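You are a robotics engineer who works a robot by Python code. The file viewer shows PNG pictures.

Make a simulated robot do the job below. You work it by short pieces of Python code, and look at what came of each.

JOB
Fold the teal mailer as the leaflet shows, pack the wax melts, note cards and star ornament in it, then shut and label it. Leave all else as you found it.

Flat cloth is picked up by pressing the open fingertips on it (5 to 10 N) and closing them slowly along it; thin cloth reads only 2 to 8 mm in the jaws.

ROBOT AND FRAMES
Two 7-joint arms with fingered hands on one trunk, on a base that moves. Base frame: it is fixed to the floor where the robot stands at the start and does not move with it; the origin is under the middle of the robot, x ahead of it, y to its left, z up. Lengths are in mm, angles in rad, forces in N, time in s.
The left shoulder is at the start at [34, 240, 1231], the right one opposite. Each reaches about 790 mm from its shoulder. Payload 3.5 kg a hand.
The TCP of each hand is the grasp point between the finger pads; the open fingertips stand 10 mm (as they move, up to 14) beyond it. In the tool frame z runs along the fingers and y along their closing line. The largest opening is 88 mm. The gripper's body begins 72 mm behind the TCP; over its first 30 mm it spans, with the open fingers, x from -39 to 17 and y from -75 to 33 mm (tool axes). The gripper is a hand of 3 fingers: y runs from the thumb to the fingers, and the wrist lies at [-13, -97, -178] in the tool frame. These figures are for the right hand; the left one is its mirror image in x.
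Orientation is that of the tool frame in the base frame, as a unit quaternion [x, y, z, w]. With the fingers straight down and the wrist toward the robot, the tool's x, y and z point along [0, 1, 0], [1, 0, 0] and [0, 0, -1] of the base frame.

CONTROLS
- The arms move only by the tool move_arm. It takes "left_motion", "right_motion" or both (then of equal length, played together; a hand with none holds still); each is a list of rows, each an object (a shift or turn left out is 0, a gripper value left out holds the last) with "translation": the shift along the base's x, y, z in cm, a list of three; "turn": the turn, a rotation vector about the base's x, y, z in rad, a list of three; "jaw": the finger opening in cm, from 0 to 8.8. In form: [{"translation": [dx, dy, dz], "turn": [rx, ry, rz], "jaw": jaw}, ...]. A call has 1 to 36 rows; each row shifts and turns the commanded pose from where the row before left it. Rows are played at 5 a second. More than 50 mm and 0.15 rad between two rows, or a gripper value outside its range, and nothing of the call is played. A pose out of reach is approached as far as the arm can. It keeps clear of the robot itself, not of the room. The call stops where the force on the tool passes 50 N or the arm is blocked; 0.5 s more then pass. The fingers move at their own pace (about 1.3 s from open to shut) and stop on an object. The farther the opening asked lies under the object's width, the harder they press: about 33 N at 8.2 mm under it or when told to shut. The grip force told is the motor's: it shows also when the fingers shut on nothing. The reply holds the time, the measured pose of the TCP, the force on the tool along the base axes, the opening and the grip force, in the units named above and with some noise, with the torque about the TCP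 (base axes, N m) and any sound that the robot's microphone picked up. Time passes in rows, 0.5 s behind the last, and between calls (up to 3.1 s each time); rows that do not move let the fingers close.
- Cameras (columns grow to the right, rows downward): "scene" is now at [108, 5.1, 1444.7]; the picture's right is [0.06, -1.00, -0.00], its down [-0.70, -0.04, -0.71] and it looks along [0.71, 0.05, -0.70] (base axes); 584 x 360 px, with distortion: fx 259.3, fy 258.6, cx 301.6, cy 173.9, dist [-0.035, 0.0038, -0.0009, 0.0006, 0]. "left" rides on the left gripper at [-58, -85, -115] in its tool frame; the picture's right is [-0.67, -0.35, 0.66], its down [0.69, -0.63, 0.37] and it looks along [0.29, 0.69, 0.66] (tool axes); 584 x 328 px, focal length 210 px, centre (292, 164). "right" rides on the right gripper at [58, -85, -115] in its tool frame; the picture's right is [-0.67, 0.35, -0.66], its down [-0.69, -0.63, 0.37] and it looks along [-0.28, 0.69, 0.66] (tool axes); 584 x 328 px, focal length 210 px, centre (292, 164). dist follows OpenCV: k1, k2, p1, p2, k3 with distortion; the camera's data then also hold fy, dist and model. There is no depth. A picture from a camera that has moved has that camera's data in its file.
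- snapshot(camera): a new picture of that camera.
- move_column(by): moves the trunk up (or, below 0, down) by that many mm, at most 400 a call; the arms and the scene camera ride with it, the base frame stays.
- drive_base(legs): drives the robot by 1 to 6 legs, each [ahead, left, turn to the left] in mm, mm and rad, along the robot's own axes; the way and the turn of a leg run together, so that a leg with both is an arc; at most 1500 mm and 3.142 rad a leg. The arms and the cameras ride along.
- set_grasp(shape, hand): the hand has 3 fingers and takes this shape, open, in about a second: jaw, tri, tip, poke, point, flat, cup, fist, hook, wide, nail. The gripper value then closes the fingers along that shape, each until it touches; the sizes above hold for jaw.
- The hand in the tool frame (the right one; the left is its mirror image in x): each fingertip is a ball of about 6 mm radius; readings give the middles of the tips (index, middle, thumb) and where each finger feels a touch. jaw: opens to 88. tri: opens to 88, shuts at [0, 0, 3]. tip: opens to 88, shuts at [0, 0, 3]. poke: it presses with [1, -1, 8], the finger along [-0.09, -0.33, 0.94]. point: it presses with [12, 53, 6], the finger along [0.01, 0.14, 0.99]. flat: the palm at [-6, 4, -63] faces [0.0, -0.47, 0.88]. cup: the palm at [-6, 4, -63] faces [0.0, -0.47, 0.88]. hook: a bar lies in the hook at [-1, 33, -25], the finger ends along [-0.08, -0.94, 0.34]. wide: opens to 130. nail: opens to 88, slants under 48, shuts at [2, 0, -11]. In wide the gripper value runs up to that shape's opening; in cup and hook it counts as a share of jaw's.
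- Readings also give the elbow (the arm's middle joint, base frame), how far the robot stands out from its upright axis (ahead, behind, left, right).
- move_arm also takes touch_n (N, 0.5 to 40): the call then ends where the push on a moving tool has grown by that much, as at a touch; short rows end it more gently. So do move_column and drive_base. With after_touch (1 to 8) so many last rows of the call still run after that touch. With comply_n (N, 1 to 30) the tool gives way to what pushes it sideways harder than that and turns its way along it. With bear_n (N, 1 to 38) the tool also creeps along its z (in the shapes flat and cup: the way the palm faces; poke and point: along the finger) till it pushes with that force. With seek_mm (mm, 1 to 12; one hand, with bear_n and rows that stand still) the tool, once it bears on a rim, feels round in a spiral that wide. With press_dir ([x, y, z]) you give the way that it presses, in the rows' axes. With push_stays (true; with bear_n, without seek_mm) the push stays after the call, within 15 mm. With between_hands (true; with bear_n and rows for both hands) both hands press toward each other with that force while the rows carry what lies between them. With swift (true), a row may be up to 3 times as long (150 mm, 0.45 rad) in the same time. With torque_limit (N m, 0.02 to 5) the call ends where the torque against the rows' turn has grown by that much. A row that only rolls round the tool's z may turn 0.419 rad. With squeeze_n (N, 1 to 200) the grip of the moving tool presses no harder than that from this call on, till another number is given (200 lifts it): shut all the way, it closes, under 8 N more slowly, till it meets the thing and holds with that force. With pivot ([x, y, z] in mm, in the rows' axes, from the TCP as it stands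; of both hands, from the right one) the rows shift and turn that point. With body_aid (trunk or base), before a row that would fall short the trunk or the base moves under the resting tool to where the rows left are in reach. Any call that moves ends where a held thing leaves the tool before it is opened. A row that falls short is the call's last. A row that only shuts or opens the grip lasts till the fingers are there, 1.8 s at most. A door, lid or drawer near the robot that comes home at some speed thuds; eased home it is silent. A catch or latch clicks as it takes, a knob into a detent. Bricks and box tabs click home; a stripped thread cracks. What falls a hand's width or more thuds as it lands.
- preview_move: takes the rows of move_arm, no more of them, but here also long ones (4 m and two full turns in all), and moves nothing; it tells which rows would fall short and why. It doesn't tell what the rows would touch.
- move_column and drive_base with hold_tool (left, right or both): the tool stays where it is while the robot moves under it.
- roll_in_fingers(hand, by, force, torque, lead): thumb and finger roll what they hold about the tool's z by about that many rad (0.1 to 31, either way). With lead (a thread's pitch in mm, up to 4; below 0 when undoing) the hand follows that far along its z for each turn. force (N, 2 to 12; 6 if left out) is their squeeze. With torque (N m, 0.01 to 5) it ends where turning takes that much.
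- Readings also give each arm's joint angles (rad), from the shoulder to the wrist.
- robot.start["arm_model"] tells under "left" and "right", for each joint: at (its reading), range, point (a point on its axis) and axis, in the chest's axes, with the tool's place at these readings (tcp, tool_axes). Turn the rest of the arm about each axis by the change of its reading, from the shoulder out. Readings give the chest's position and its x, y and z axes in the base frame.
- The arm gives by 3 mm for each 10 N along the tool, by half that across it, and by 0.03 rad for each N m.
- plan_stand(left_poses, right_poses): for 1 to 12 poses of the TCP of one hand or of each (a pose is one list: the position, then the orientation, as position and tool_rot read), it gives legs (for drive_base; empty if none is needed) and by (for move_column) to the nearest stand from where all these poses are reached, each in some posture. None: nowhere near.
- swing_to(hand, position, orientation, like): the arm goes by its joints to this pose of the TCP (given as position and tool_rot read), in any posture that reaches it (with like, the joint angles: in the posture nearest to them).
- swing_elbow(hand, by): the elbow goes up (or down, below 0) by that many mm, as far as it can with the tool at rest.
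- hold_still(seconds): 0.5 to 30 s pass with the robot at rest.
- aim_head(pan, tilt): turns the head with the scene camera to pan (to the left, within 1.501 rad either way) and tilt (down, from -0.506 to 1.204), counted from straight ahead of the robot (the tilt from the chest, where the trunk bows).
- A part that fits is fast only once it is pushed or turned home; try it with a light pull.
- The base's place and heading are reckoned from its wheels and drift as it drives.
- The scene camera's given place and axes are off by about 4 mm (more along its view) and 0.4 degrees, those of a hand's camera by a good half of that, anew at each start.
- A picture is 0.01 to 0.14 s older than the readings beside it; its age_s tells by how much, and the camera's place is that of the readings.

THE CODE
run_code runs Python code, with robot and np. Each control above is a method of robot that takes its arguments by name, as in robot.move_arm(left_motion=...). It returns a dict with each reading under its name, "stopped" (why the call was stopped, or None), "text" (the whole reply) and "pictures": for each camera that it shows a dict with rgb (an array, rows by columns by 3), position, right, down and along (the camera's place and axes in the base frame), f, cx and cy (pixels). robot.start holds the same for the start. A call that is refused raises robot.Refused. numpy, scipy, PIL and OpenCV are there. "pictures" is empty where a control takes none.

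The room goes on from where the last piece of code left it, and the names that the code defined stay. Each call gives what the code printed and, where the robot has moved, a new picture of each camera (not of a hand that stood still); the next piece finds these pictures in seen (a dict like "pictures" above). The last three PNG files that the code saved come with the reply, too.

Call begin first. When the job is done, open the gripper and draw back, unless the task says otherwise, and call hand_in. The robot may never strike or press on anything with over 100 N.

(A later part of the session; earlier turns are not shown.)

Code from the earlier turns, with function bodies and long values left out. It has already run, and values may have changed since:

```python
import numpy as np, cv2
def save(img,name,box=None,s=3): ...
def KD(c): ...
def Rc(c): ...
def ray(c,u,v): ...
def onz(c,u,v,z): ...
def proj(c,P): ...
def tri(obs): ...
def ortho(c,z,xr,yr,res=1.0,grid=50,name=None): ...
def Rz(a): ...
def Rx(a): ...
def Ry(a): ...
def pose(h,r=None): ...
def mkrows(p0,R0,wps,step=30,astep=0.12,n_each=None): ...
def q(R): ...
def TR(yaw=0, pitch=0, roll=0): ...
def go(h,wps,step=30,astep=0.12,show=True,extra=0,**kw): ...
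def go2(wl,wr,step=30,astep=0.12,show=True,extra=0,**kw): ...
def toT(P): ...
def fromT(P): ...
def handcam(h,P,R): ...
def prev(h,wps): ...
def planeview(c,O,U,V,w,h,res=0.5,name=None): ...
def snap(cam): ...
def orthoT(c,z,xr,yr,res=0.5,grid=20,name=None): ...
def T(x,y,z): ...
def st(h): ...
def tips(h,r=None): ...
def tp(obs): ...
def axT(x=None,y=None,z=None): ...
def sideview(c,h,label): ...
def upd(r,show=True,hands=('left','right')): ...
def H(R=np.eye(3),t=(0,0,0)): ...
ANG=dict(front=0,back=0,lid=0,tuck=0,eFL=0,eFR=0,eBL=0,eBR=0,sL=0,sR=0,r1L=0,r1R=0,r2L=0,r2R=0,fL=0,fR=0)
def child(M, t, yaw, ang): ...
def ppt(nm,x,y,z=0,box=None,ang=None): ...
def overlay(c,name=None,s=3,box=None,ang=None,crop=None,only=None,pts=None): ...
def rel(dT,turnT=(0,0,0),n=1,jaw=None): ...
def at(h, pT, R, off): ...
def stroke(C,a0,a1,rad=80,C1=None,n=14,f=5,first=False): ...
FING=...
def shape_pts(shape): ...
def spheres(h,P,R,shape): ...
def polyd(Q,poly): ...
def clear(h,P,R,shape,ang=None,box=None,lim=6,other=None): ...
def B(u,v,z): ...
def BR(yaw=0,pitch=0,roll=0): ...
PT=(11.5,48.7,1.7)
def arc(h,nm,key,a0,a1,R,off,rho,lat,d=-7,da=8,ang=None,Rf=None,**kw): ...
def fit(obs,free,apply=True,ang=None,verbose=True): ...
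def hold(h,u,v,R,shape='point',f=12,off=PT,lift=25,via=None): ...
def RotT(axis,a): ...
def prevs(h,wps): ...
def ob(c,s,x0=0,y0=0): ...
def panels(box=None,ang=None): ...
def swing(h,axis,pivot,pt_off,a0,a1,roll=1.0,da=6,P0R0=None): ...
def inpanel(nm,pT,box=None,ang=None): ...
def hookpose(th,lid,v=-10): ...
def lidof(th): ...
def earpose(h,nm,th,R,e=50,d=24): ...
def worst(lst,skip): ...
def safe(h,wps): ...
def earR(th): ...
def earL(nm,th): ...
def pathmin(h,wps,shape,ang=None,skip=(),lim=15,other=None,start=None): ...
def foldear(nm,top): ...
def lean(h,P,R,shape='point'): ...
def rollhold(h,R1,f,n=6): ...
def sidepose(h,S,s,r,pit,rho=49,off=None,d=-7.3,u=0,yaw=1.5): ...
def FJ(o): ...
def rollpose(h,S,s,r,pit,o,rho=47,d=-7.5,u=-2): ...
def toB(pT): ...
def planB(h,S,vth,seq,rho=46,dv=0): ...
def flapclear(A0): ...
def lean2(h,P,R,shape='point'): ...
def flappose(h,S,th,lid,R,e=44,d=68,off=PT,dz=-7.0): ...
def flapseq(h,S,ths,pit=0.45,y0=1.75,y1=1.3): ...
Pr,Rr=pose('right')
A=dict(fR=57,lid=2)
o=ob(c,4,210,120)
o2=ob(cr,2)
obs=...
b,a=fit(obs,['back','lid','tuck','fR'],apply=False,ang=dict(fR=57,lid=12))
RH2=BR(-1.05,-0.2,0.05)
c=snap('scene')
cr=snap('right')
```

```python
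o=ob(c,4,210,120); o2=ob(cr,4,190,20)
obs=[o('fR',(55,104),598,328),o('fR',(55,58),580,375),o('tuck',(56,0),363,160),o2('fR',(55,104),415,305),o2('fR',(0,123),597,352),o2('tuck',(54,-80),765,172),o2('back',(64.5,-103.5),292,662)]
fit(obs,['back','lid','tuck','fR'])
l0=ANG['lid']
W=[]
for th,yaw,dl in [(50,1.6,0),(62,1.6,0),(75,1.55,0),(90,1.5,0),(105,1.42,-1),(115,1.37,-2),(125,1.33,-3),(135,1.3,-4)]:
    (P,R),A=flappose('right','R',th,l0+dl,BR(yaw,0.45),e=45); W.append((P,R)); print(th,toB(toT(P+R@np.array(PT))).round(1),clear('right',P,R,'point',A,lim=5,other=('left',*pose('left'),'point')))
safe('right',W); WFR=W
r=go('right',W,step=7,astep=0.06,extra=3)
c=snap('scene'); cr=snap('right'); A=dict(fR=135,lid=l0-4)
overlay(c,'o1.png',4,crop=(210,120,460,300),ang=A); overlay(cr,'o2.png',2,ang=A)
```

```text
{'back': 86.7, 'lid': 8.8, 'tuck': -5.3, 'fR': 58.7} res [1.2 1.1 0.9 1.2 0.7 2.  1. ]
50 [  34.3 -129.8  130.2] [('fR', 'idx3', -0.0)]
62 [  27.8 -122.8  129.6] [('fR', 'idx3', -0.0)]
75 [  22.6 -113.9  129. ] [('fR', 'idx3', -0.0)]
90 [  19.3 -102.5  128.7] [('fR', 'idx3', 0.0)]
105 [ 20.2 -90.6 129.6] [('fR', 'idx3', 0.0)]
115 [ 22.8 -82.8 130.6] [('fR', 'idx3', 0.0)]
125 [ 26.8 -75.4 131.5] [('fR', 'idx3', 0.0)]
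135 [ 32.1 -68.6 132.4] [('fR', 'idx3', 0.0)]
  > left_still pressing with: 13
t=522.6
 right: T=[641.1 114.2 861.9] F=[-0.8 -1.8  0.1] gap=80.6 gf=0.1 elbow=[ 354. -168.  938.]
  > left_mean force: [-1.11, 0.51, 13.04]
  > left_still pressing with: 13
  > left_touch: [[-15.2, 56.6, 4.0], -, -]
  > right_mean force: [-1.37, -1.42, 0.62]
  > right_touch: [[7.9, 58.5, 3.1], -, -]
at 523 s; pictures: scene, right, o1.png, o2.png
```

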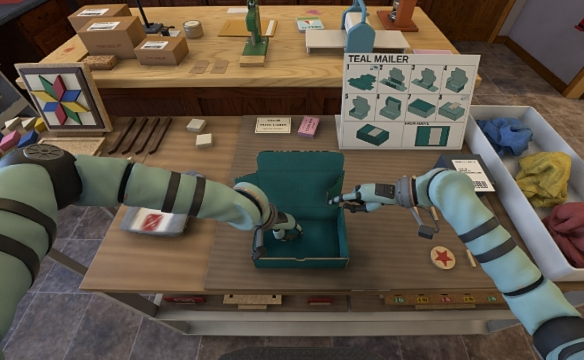

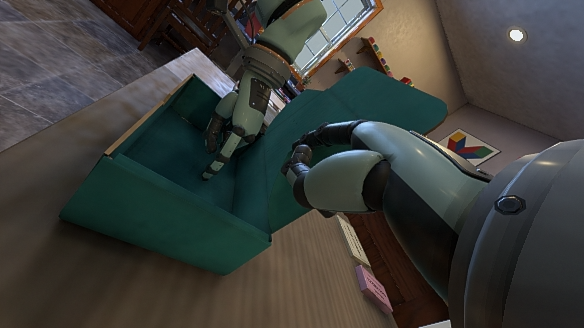

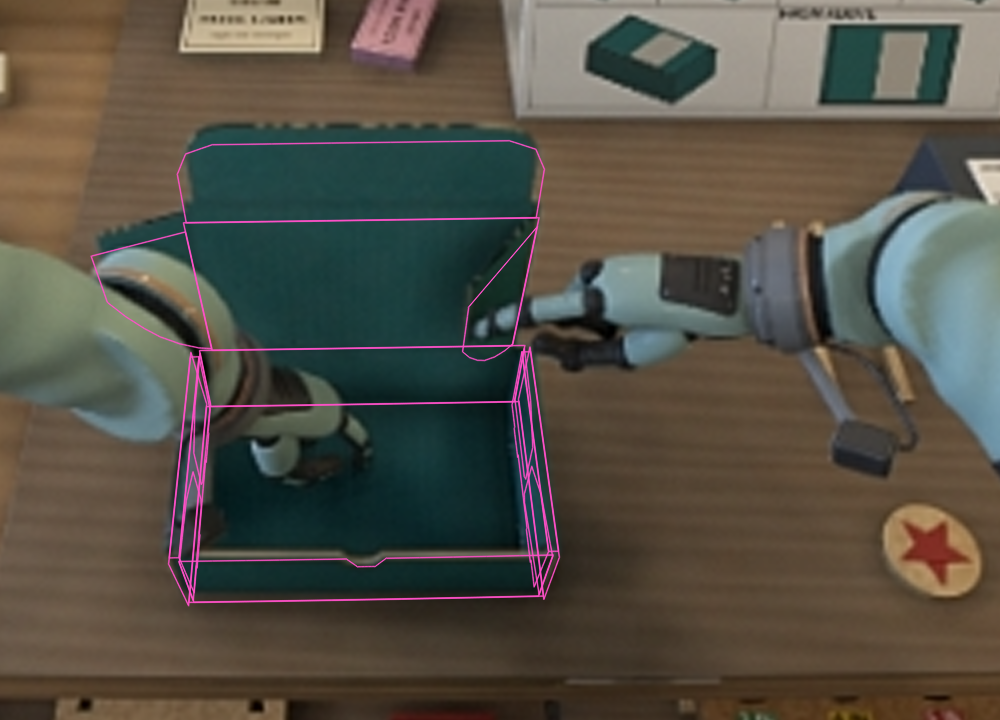

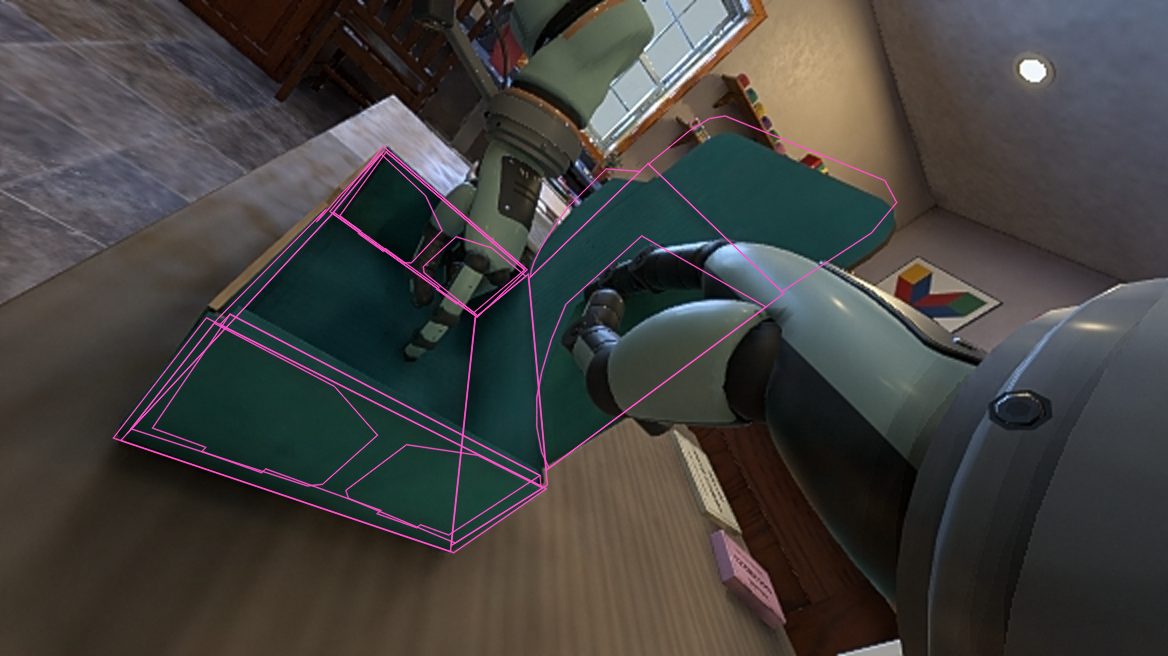

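```python
ANG.update(tuck=0,lid=5)
Pr,Rr=pose('right')
r=go('right',[WFR[5],WFR[3],(WFR[3][0]+fromT([-10,-25,0]),WFR[3][1])],step=10,extra=3)
c=snap('scene'); cr=snap('right'); cl=snap('left'); A=dict(fR=91)
overlay(c,'o1.png',5,crop=(230,130,400,280),ang=A); overlay(cr,'o2.png',4,ang=A,crop=(170,30,450,260))
```

```text
> left_still pressing with: 13
t=524.9
 right: T=[628.7  58.1 858.3] F=[ 0.1 -0.8 -0.6] gap=0.0 gf=0.1 elbow=[ 356. -193.  958.]
  > left_mean force: [-1.21, 0.91, 12.85]
  > left_still pressing with: 13
  > left_touch: [[-14.6, 57.1, 3.4], -, -]
  > right_mean force: [-0.26, -0.09, -0.21]
at 525 s; pictures: scene, right, left, o1.png, o2.png
```

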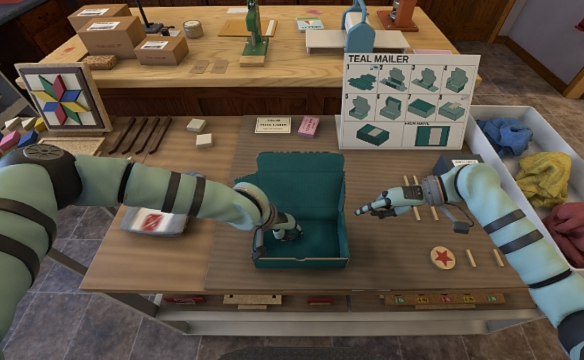

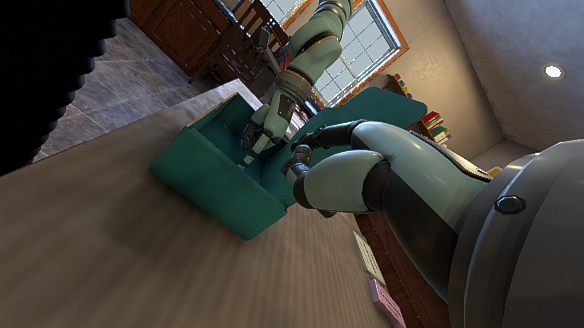

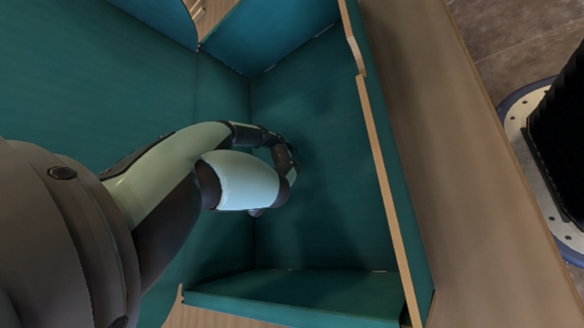

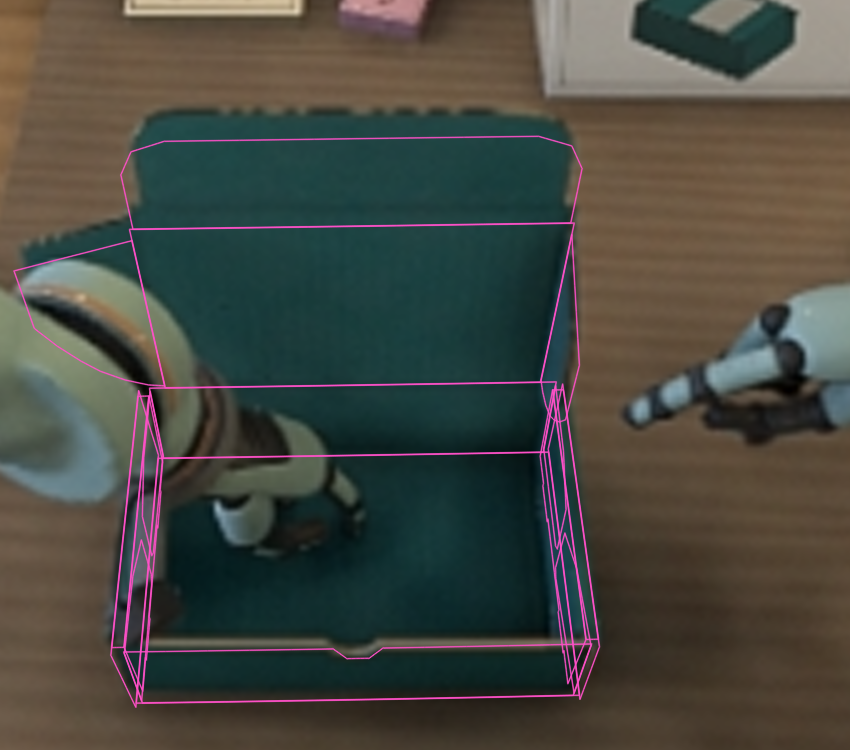

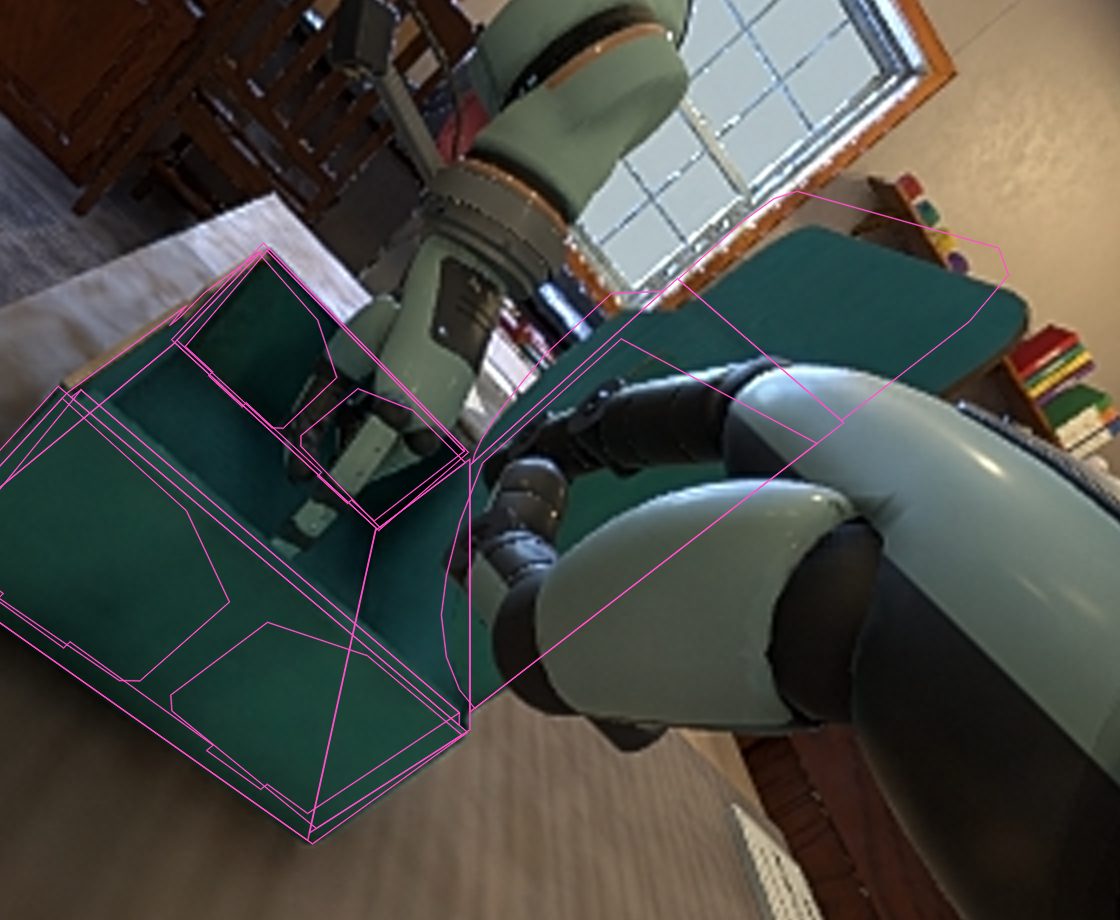

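```python
ANG.update(fR=91.5,lid=1.5,back=86.7)
for (u,v,yaw,pit,rol) in [(0,-20,0.9,-0.2,-0.05),(-5,-20,0.8,-0.2,0),(0,-25,0.7,-0.2,0),(0,-25,0.7,-0.1,0),(-5,-30,0.9,-0.25,-0.1)]:
    R=BR(yaw,pit,rol); P=at('right',B(u,v,7),R,PT)
    print((u,v,yaw,pit,rol),prevs('right',[(P+[0,0,100],R),(P,R)])[:60],[x for x in clear('right',P,R,'point',dict(lid=10),lim=18) if x[0] not in('base','table')])
print(FING['jaw88'],FING['jaw0'],FING['wide'],sep='\n')
```

```text
(0, -20, 0.9, -0.2, -0.05) every row is in reach [('fR', 'palm', 9.6), ('fR', 'wrist', -1.8)]
(-5, -20, 0.8, -0.2, 0) every row is in reach [('front', 'th1', 15.8), ('front', 'th2', 17.8), ('fR', 'palm', 16.0), ('fR', 'wrist', 5.5)]
(0, -25, 0.7, -0.2, 0) every row is in reach [('front', 'th1', 16.5), ('fR', 'palm', 15.2), ('fR', 'wrist', 7.3)]
(0, -25, 0.7, -0.1, 0) every row is in reach [('front', 'th1', 11.9), ('front', 'th2', 14.1), ('r1R', 'th1', 17.6), ('r2R', 'th1', 17.6)]
(-5, -30, 0.9, -0.25, -0.1) every row is in reach [('fR', 'palm', 13.3), ('fR', 'wrist', 2.9), ('r1R', 'th1', 16.9), ('r2R', 'th1', 16.9)]
([(5, 24, -70), (5, 38, -33), (5, 45, -12), (5, 50, 2)], [(-12, 26, -68), (-10, 53, -38), (-9, 55, -14), (-9, 50, 3)], [(0, -25, -86), (0, -39, -47), (0, -48, -18), (0, -50, 1)])
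([(5, 24, -70), (5, 12, -31), (5, 8, -10), (5, 6, 3)], [(-12, 26, -68), (-10, 28, -27), (-9, 17, -7), (-9, 6, 3)], [(0, -25, -86), (0, -28, -43), (0, -13, -16), (0, -7, 3)])
([(5, 24, -70), (5, 54, -44), (5, 68, -27), (5, 70, -12)], [(-12, 26, -68), (-10, 63, -52), (-9, 72, -28), (-9, 71, -11)], [(0, -25, -86), (0, -34, -48), (0, -53, -24), (-1, -70, -13)])
at 525 s; pictures: scene
```

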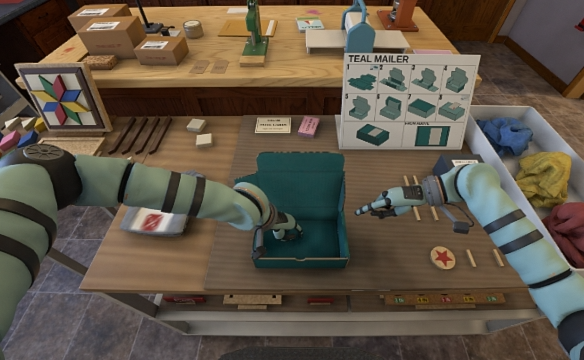

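```python
PL,RL=pose('left')
W=[(PL+[0,0,90],RL),(at('left',B(-15,150,150),BR(-1.3,0.3),PT),BR(-1.3,0.3))]
print(pathmin('left',W,'point')); safe('left',W); go('left',W,step=25)
RHr=BR(0.7,-0.1,0); Phr=at('right',B(3,-25,8),RHr,PT)
W=[(at('right',B(-20,-110,130),BR(1.0,0.2),PT),BR(1.0,0.2)),(Phr+fromT([-8,0,95]),RHr),(Phr+[0,0,30],RHr)]
print(pathmin('right',W,'point')); safe('right',W); go('right',W,step=25)
r=hold('right',3,-25,RHr,f=13,lift=0)
c=snap('scene'); overlay(c,'o1.png',5,crop=(220,130,400,280))
```

```text
{'base': ('idx3', 8.4, 0), 'table': ('idx3', 10.4, 0)}
t=528.0
 left: T=[589.3 427.  879.5] F=[-0.5 -0.5  0.1] gap=0.1 gf=0.1 elbow=[ 371.  741. 1159.]
{}
t=531.4
 right: T=[584.4 161.5 794.9] F=[ 0.2  0.9 -0.4] gap=0.0 gf=0.0 elbow=[ 371. -131.  923.]
t=535.0
 right: T=[582.5 164.1 761.6] F=[-1.6 -3.6 13. ] gap=0.0 gf=0.1 elbow=[ 353. -128.  914.]
  > left_mean force: [-0.08, 0.04, 0.08]
  > right_mean force: [-2.52, -2.08, 10.35]
  > right_still pressing with: 13
  > right_touch: [[12.0, 56.7, 3.8], -, -]
at 535 s; pictures: scene, right, left, o1.png
```

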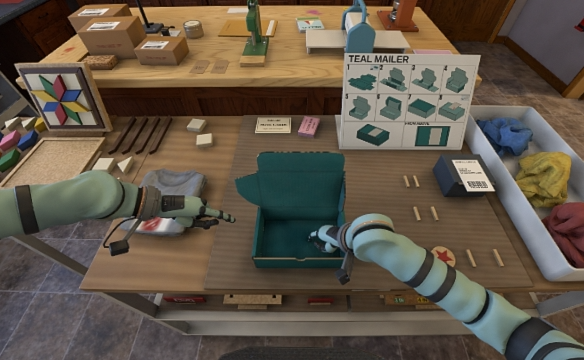

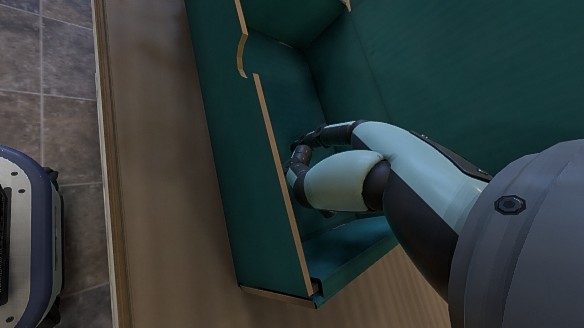

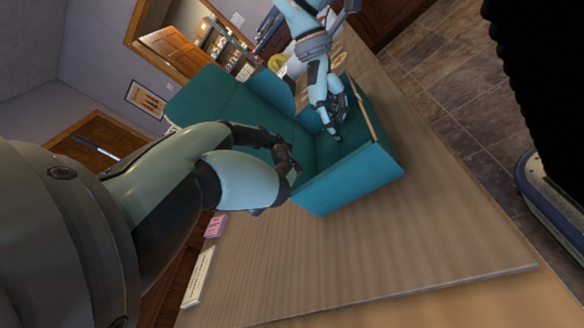

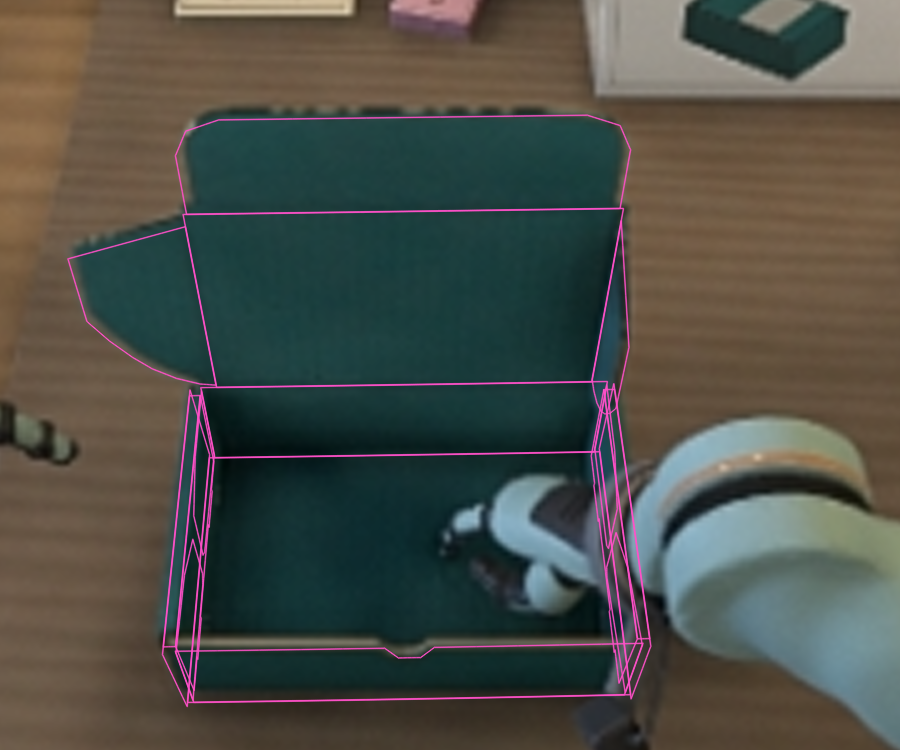

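```python
ANG.update(lid=1,fL=0)
oth=('right',*pose('right'),'point')
W=[]
for th,lid,yaw in [(0,1,1.75),(6,6,1.75),(14,10,1.75),(25,11,1.75),(35,11,1.72),(48,11,1.66),(62,10,1.6),(76,9,1.55),(90,8,1.5)]:
    (P,R),A=flappose('left','L',th,lid,BR(-yaw,0.45),e=43,d=62); W.append((P,R)); print(th,toB(toT(P+R@(np.array(PT)*[-1,1,1]))).round(1),clear('left',P,R,'point',A,lim=5,other=oth))
R0_=W[0][1]
app=[(at('left',B(20,180,135),BR(-1.5,0.45),PT),BR(-1.5,0.45)),(at('left',B(96,178,130),R0_,PT),R0_),(at('left',B(94,139,127),R0_,PT),R0_)]
print(pathmin('left',app,'point',other=oth)); safe('left',app+W)
r=go('left',app,step=25,show=False)
r=go('left',W,step=7,astep=0.06,extra=3)
c=snap('scene'); cl=snap('left'); A=dict(fL=90,lid=8)
overlay(c,'o1.png',5,crop=(220,130,400,280),ang=A); overlay(cl,'o2.png',2,ang=A)
```

```text
0 [ 80.2 138.5 127.1] [('fL', 'idx2', 1.9), ('fL', 'idx3', -0.0)]
6 [ 70.3 139.  127.4] [('fL', 'idx2', 3.8), ('fL', 'idx3', -0.0)]
14 [ 59.9 138.9 126.5] [('fL', 'idx3', -0.0)]
25 [ 50.7 137.4 125.2] [('fL', 'idx3', -0.0)]
35 [ 43.6 134.7 124.3] [('fL', 'idx3', -0.0)]
48 [ 35.4 129.5 123.2] [('fL', 'idx3', -0.0)]
62 [ 29.  121.9 122.9] [('fL', 'idx3', -0.0)]
76 [ 24.7 112.7 123.1] [('fL', 'idx3', -0.0)]
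90 [ 22.8 102.5 123.7] [('fL', 'idx3', -0.0)]
{'fL': ('idx3', 13.8, 2)}
  > right_still pressing with: 13
  > right_still pressing with: 13
  > right_still pressing with: 13
  > heard: click, click
t=542.8
 left: T=[636.3 377.3 852.8] F=[0.8 1.8 0.6] gap=0.1 gf=0.0 elbow=[377. 662. 980.]
  > left_mean force: [0.56, 1.95, 0.59]
  > left_touch: [[-9.7, 58.6, 3.7], -, -]
  > right_mean force: [-2.07, -1.08, 11.75]
  > right_still pressing with: 13
  > right_touch: [[12.1, 57.0, 4.1], -, -]
  > heard: click, click
at 543 s; pictures: scene, right, left, o1.png, o2.png
```

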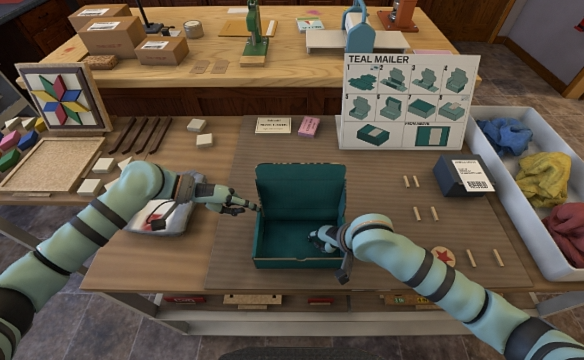

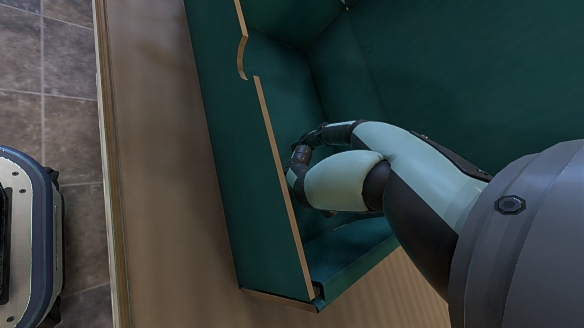

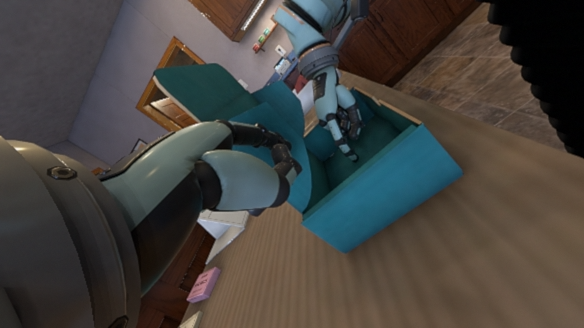

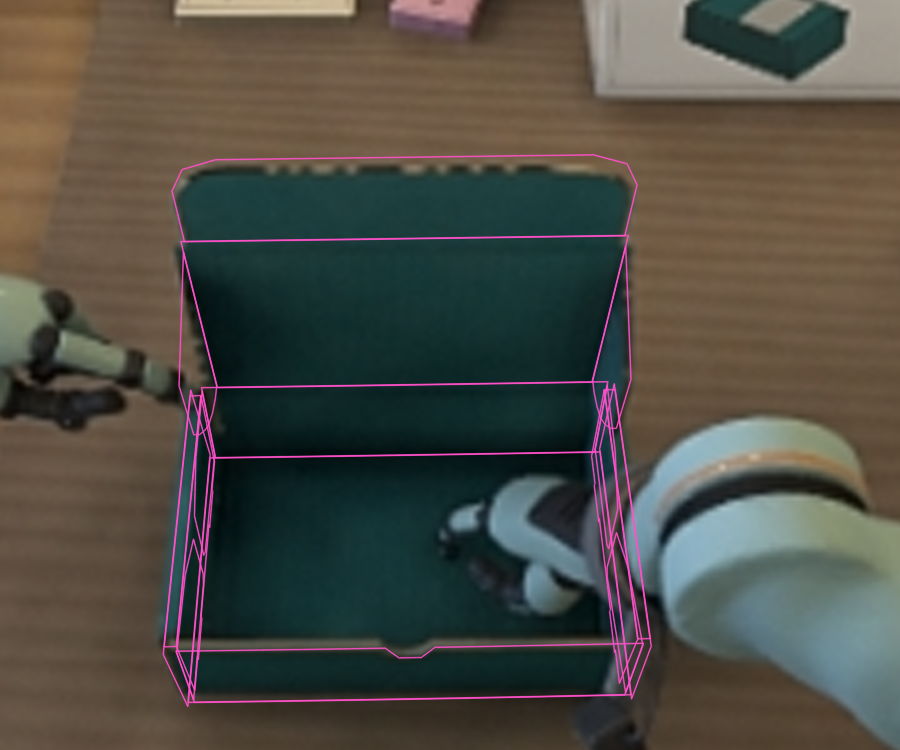

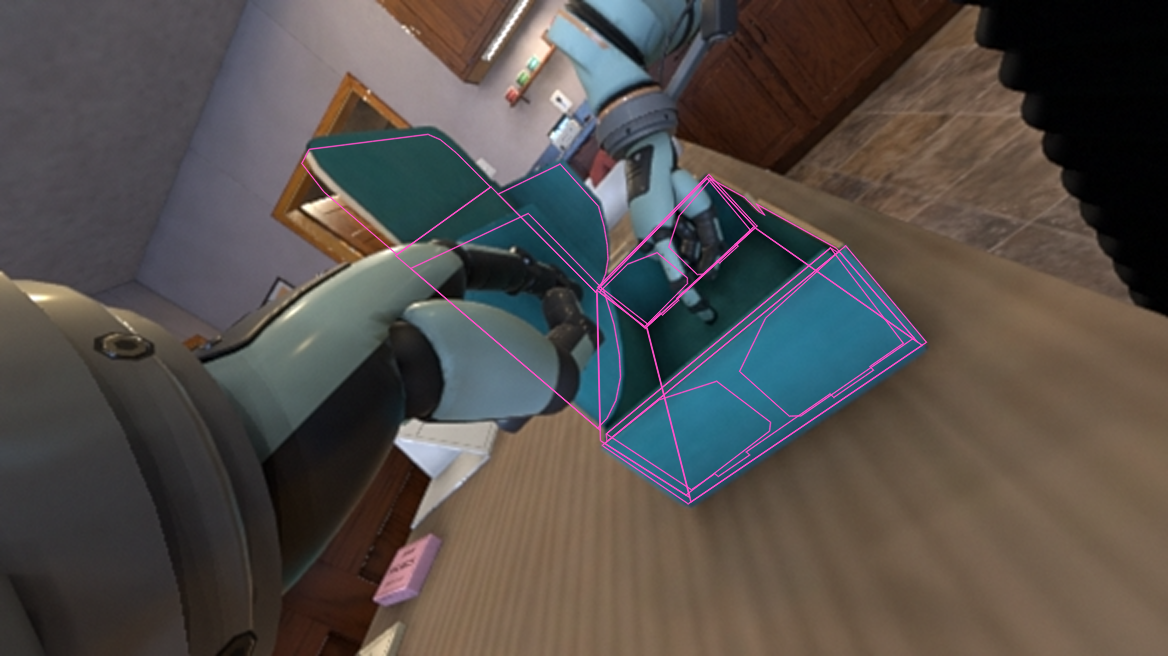

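```python
WFL=W
cr=snap('right'); overlay(cr,'o1.png',4,crop=(180,0,440,328),ang=A,only=['base','front','back','sL','sR'])
overlay(cl,'o2.png',4,crop=(140,40,480,270),ang=A,only=['base','front','back','sL','sR','fL','tuck'])
save(cr['rgb'],'o.png',(230,0,380,90),6)
```

```text
at 543 s; pictures: o1.png, o2.png, o.png
```

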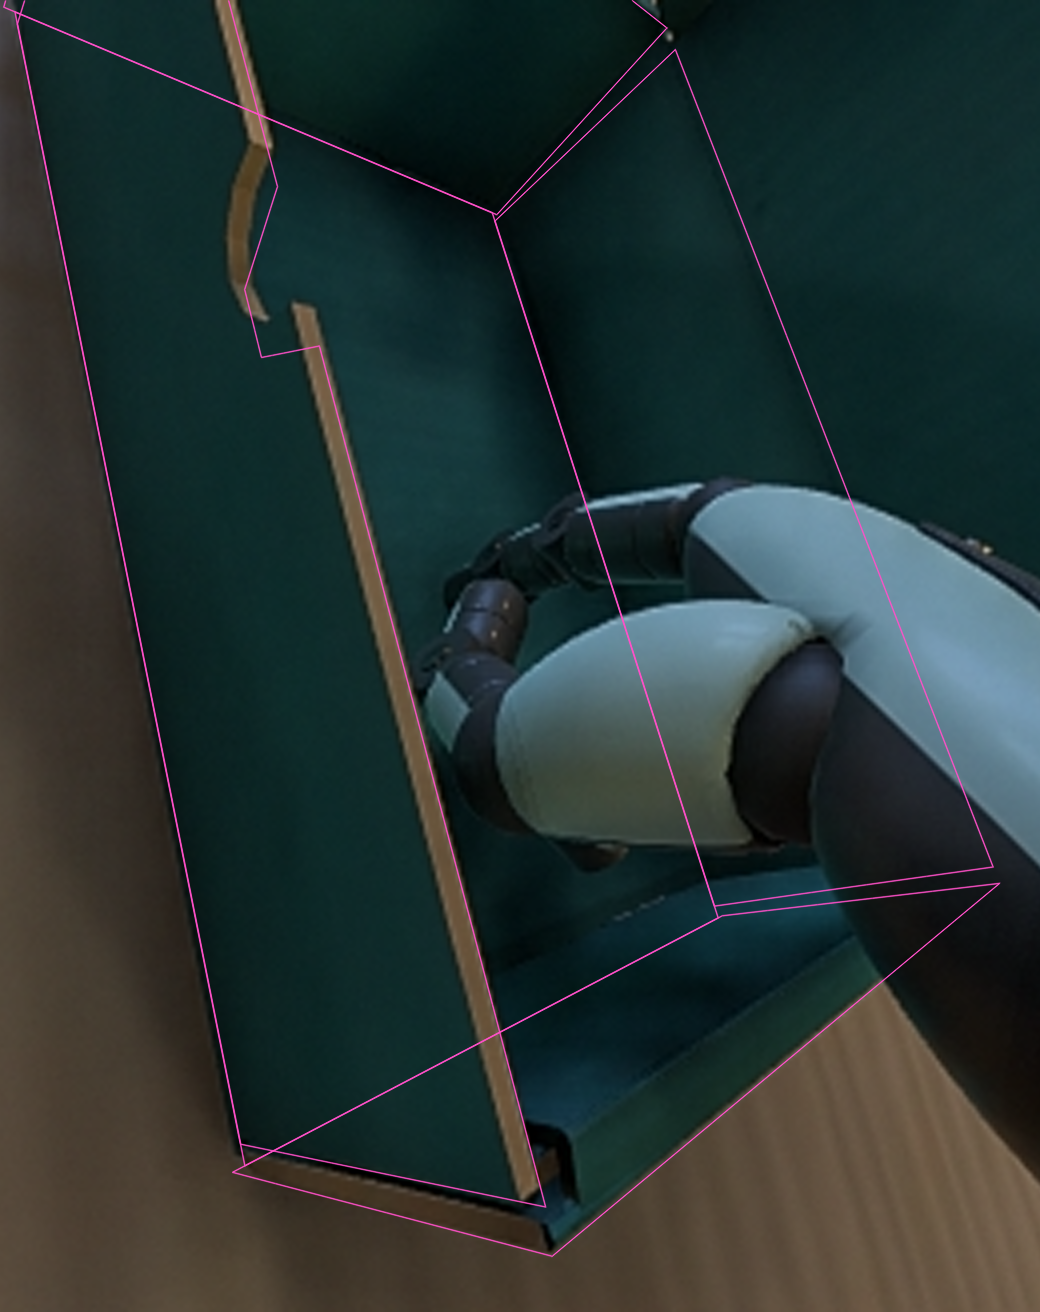

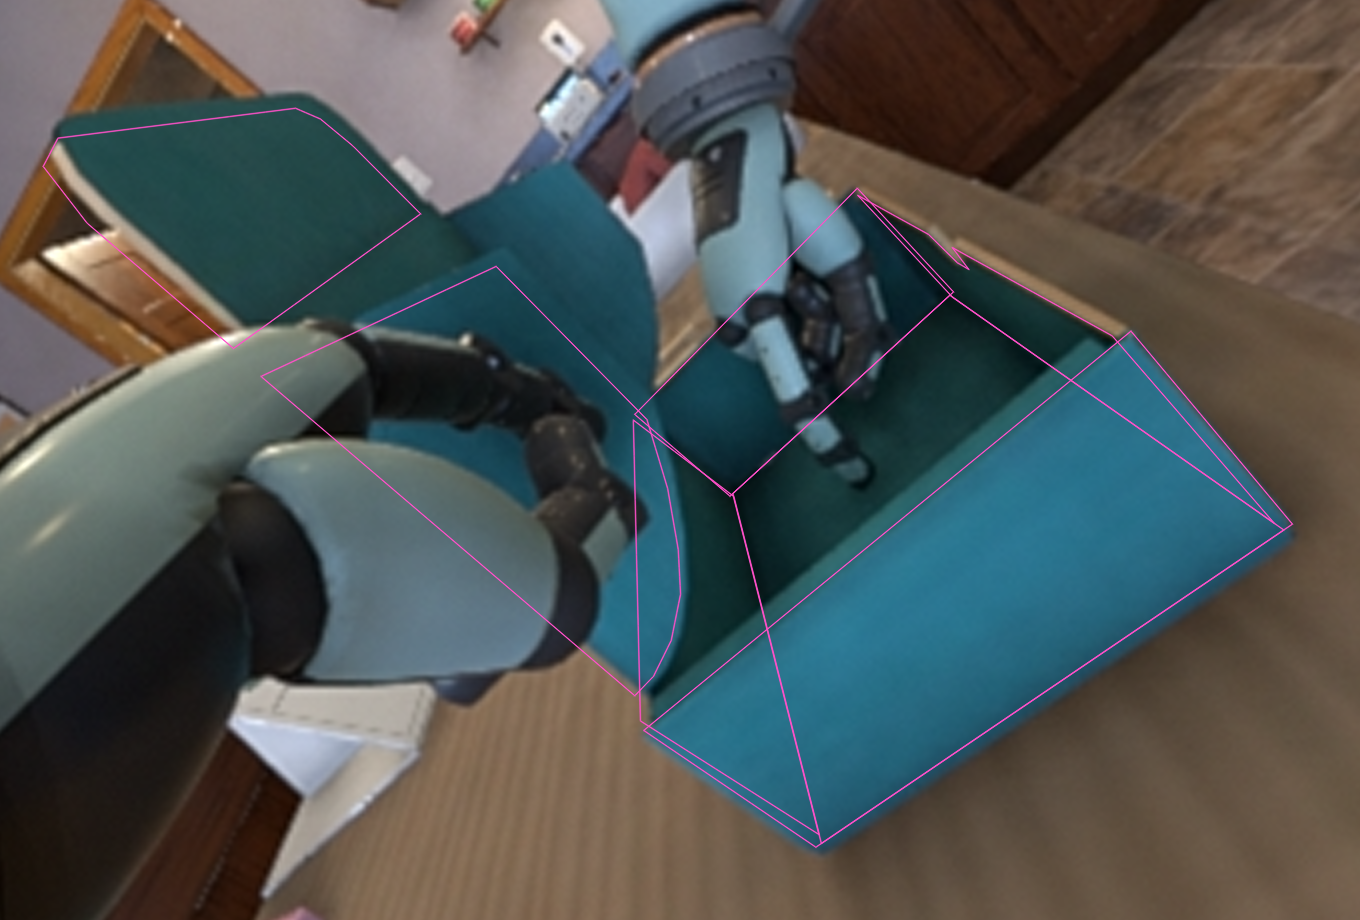

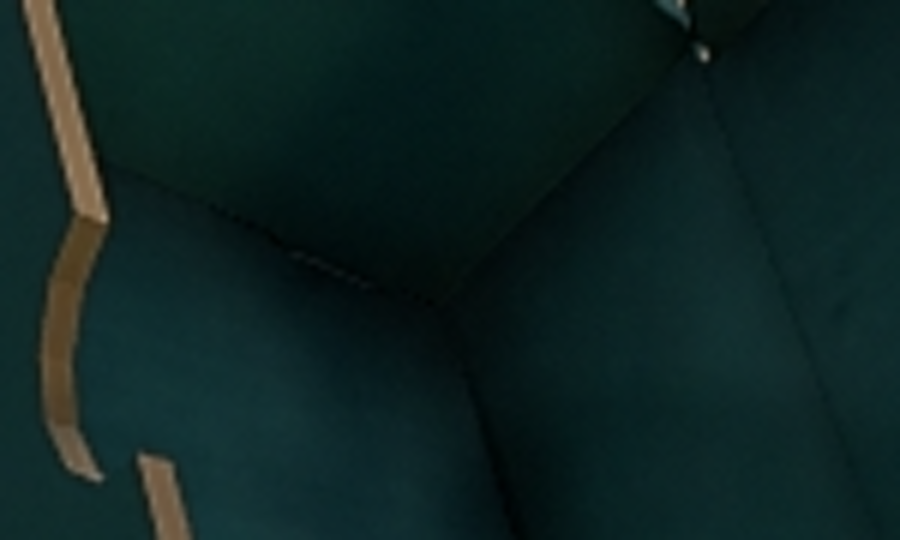

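```python
o=ob(cr,4,180,0); o2=ob(cl,4,140,40)
obs=[o('front',(63.5,11),304,306),o('front',(63.5,-11),262,145),o('front',(63.5,103.5),528,1195),o('sR',(65,-69),548,1240),o('sR',(0,-69),243,1158),o('back',(64.5,103.5),670,36),
 o2('sL',(0,69),1292,535),o2('sL',(0,-69),822,852),o2('sL',(65,69),1130,334),o2('sL',(65,-69),646,733),o2('fL',(55,-104),506,250),o2('fR',(55,104),565,165),o2('front',(63.5,103.5),858,187),o2('tuck',(54,-80),305,95),o2('tuck',(54,80),58,130)]
fit(obs,['x','y','yaw','front','back','lid','fL','sL','sR'],ang=dict(fL=95,lid=9))
print(toB(tips('left')[0]).round(1))
overlay(cl,'o2.png',4,crop=(140,40,480,270),only=['base','front','back','sL','sR','fL','tuck','fR']); overlay(c,'o1.png',5,crop=(220,130,400,280))
```

```text
{'x': 609.0, 'y': 230.4, 'yaw': 0.016, 'front': 88.0, 'back': 89.1, 'lid': 6.6, 'fL': 113.8, 'sL': 89.2, 'sR': 89.1} res [5.2 5.5 1.  0.8 2.9 0.8 1.7 1.7 0.1 1.1 0.5 0.9 1.6 2.  0.9]
[ 20.4  96.2 126.8]
at 543 s; pictures: o2.png, o1.png
```

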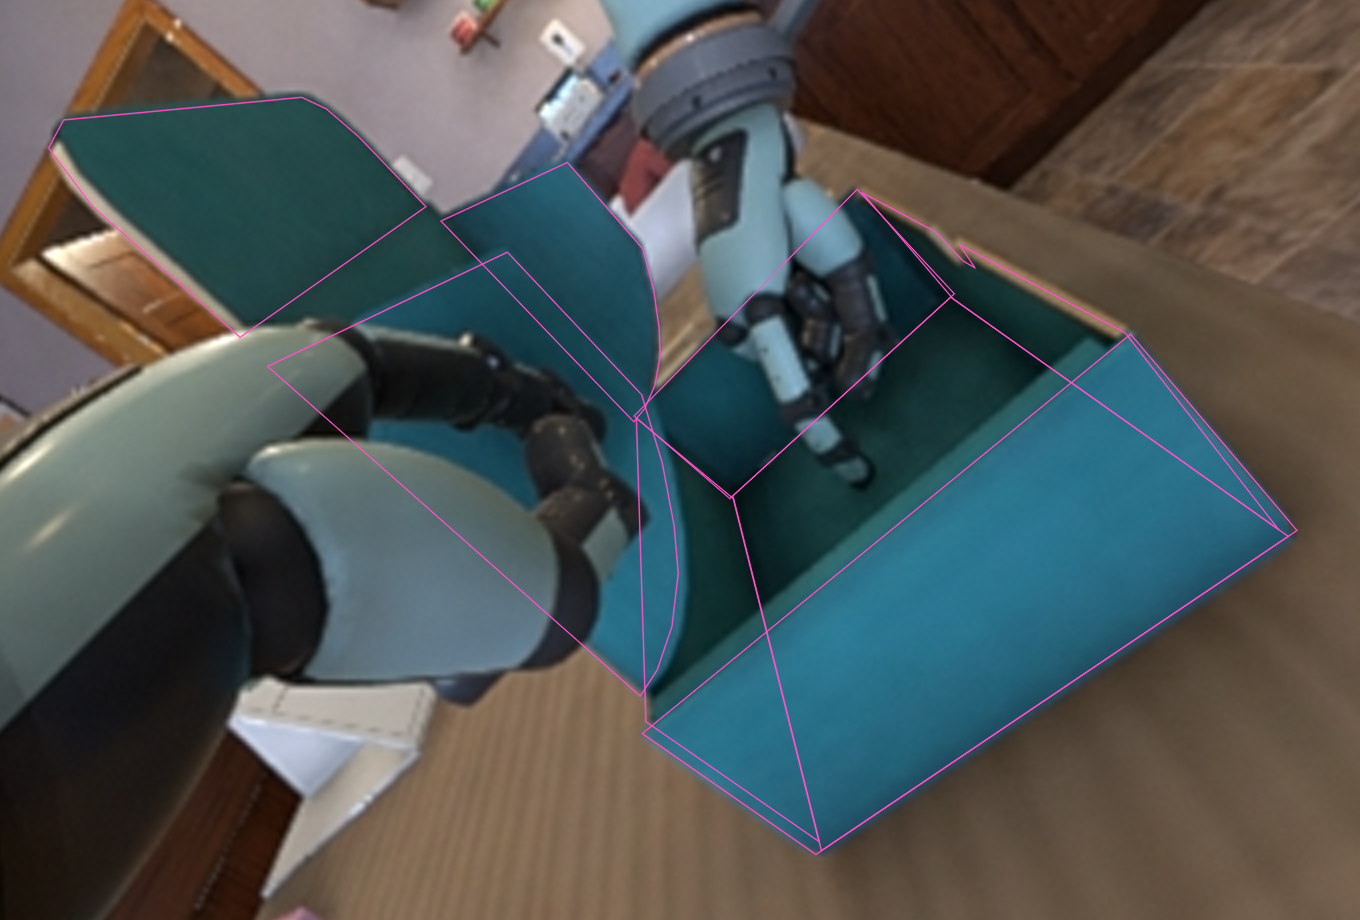

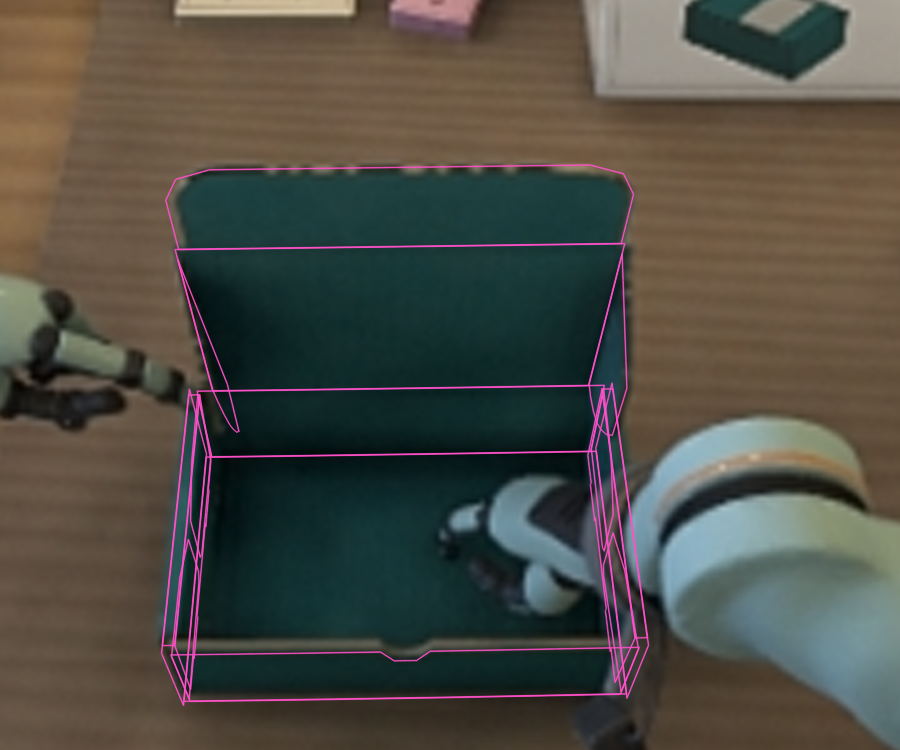

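```python
W=[]
for (u,v,z,yaw) in [(22.5,92.5,124.5,1.42),(24,85,125.5,1.37),(27,77.5,126.5,1.33),(32,70.7,127.5,1.3)]:
    R=BR(-yaw,0.45); W.append((at('left',B(u,v,z),R,PT),R))
safe('left',W); r=go('left',W,step=7,astep=0.06,extra=3)
c=snap('scene'); overlay(c,'o.png',5,crop=(220,130,400,280),ang=dict(fL=133,back=87,lid=0))
r=go('left',[W[1],(WFL[-1][0],WFL[-1][1]),(WFL[-1][0]+fromT([-15,35,0]),WFL[-1][1])],step=10,extra=3)
c=snap('scene'); cl=snap('left'); A=dict(fL=91.5,back=87,lid=1)
overlay(c,'o1.png',5,crop=(220,130,400,280),ang=A); overlay(cl,'o2.png',3,crop=(140,20,480,270),ang=A,only=['base','front','back','sL','sR','fL','tuck','fR'])
```

```text
> right_still pressing with: 13
t=545.6
 left: T=[638.3 346.7 857.3] F=[-1.1  2.1 -0.3] gap=0.1 gf=0.1 elbow=[362. 663. 971.]
  > left_mean force: [-1.13, 2.6, -0.17]
  > left_touch: [[-8.7, 60.9, 3.1], -, -]
  > right_mean force: [-2.47, -2.08, 12.38]
  > right_still pressing with: 13
  > right_touch: [[11.9, 57.2, 4.4], -, -]
  > right_still pressing with: 13
t=548.0
 left: T=[622.1 411.3 855.1] F=[-0.3  0.  -0.2] gap=80.6 gf=0.1 elbow=[352. 683. 986.]
  > left_mean force: [-0.29, -0.12, -0.24]
  > right_mean force: [-2.3, -1.97, 12.37]
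  > right_still pressing with: 13
  > right_touch: [[12.0, 58.5, 3.4], -, -]
at 548 s; pictures: scene, left, o.png, o1.png, o2.png
```

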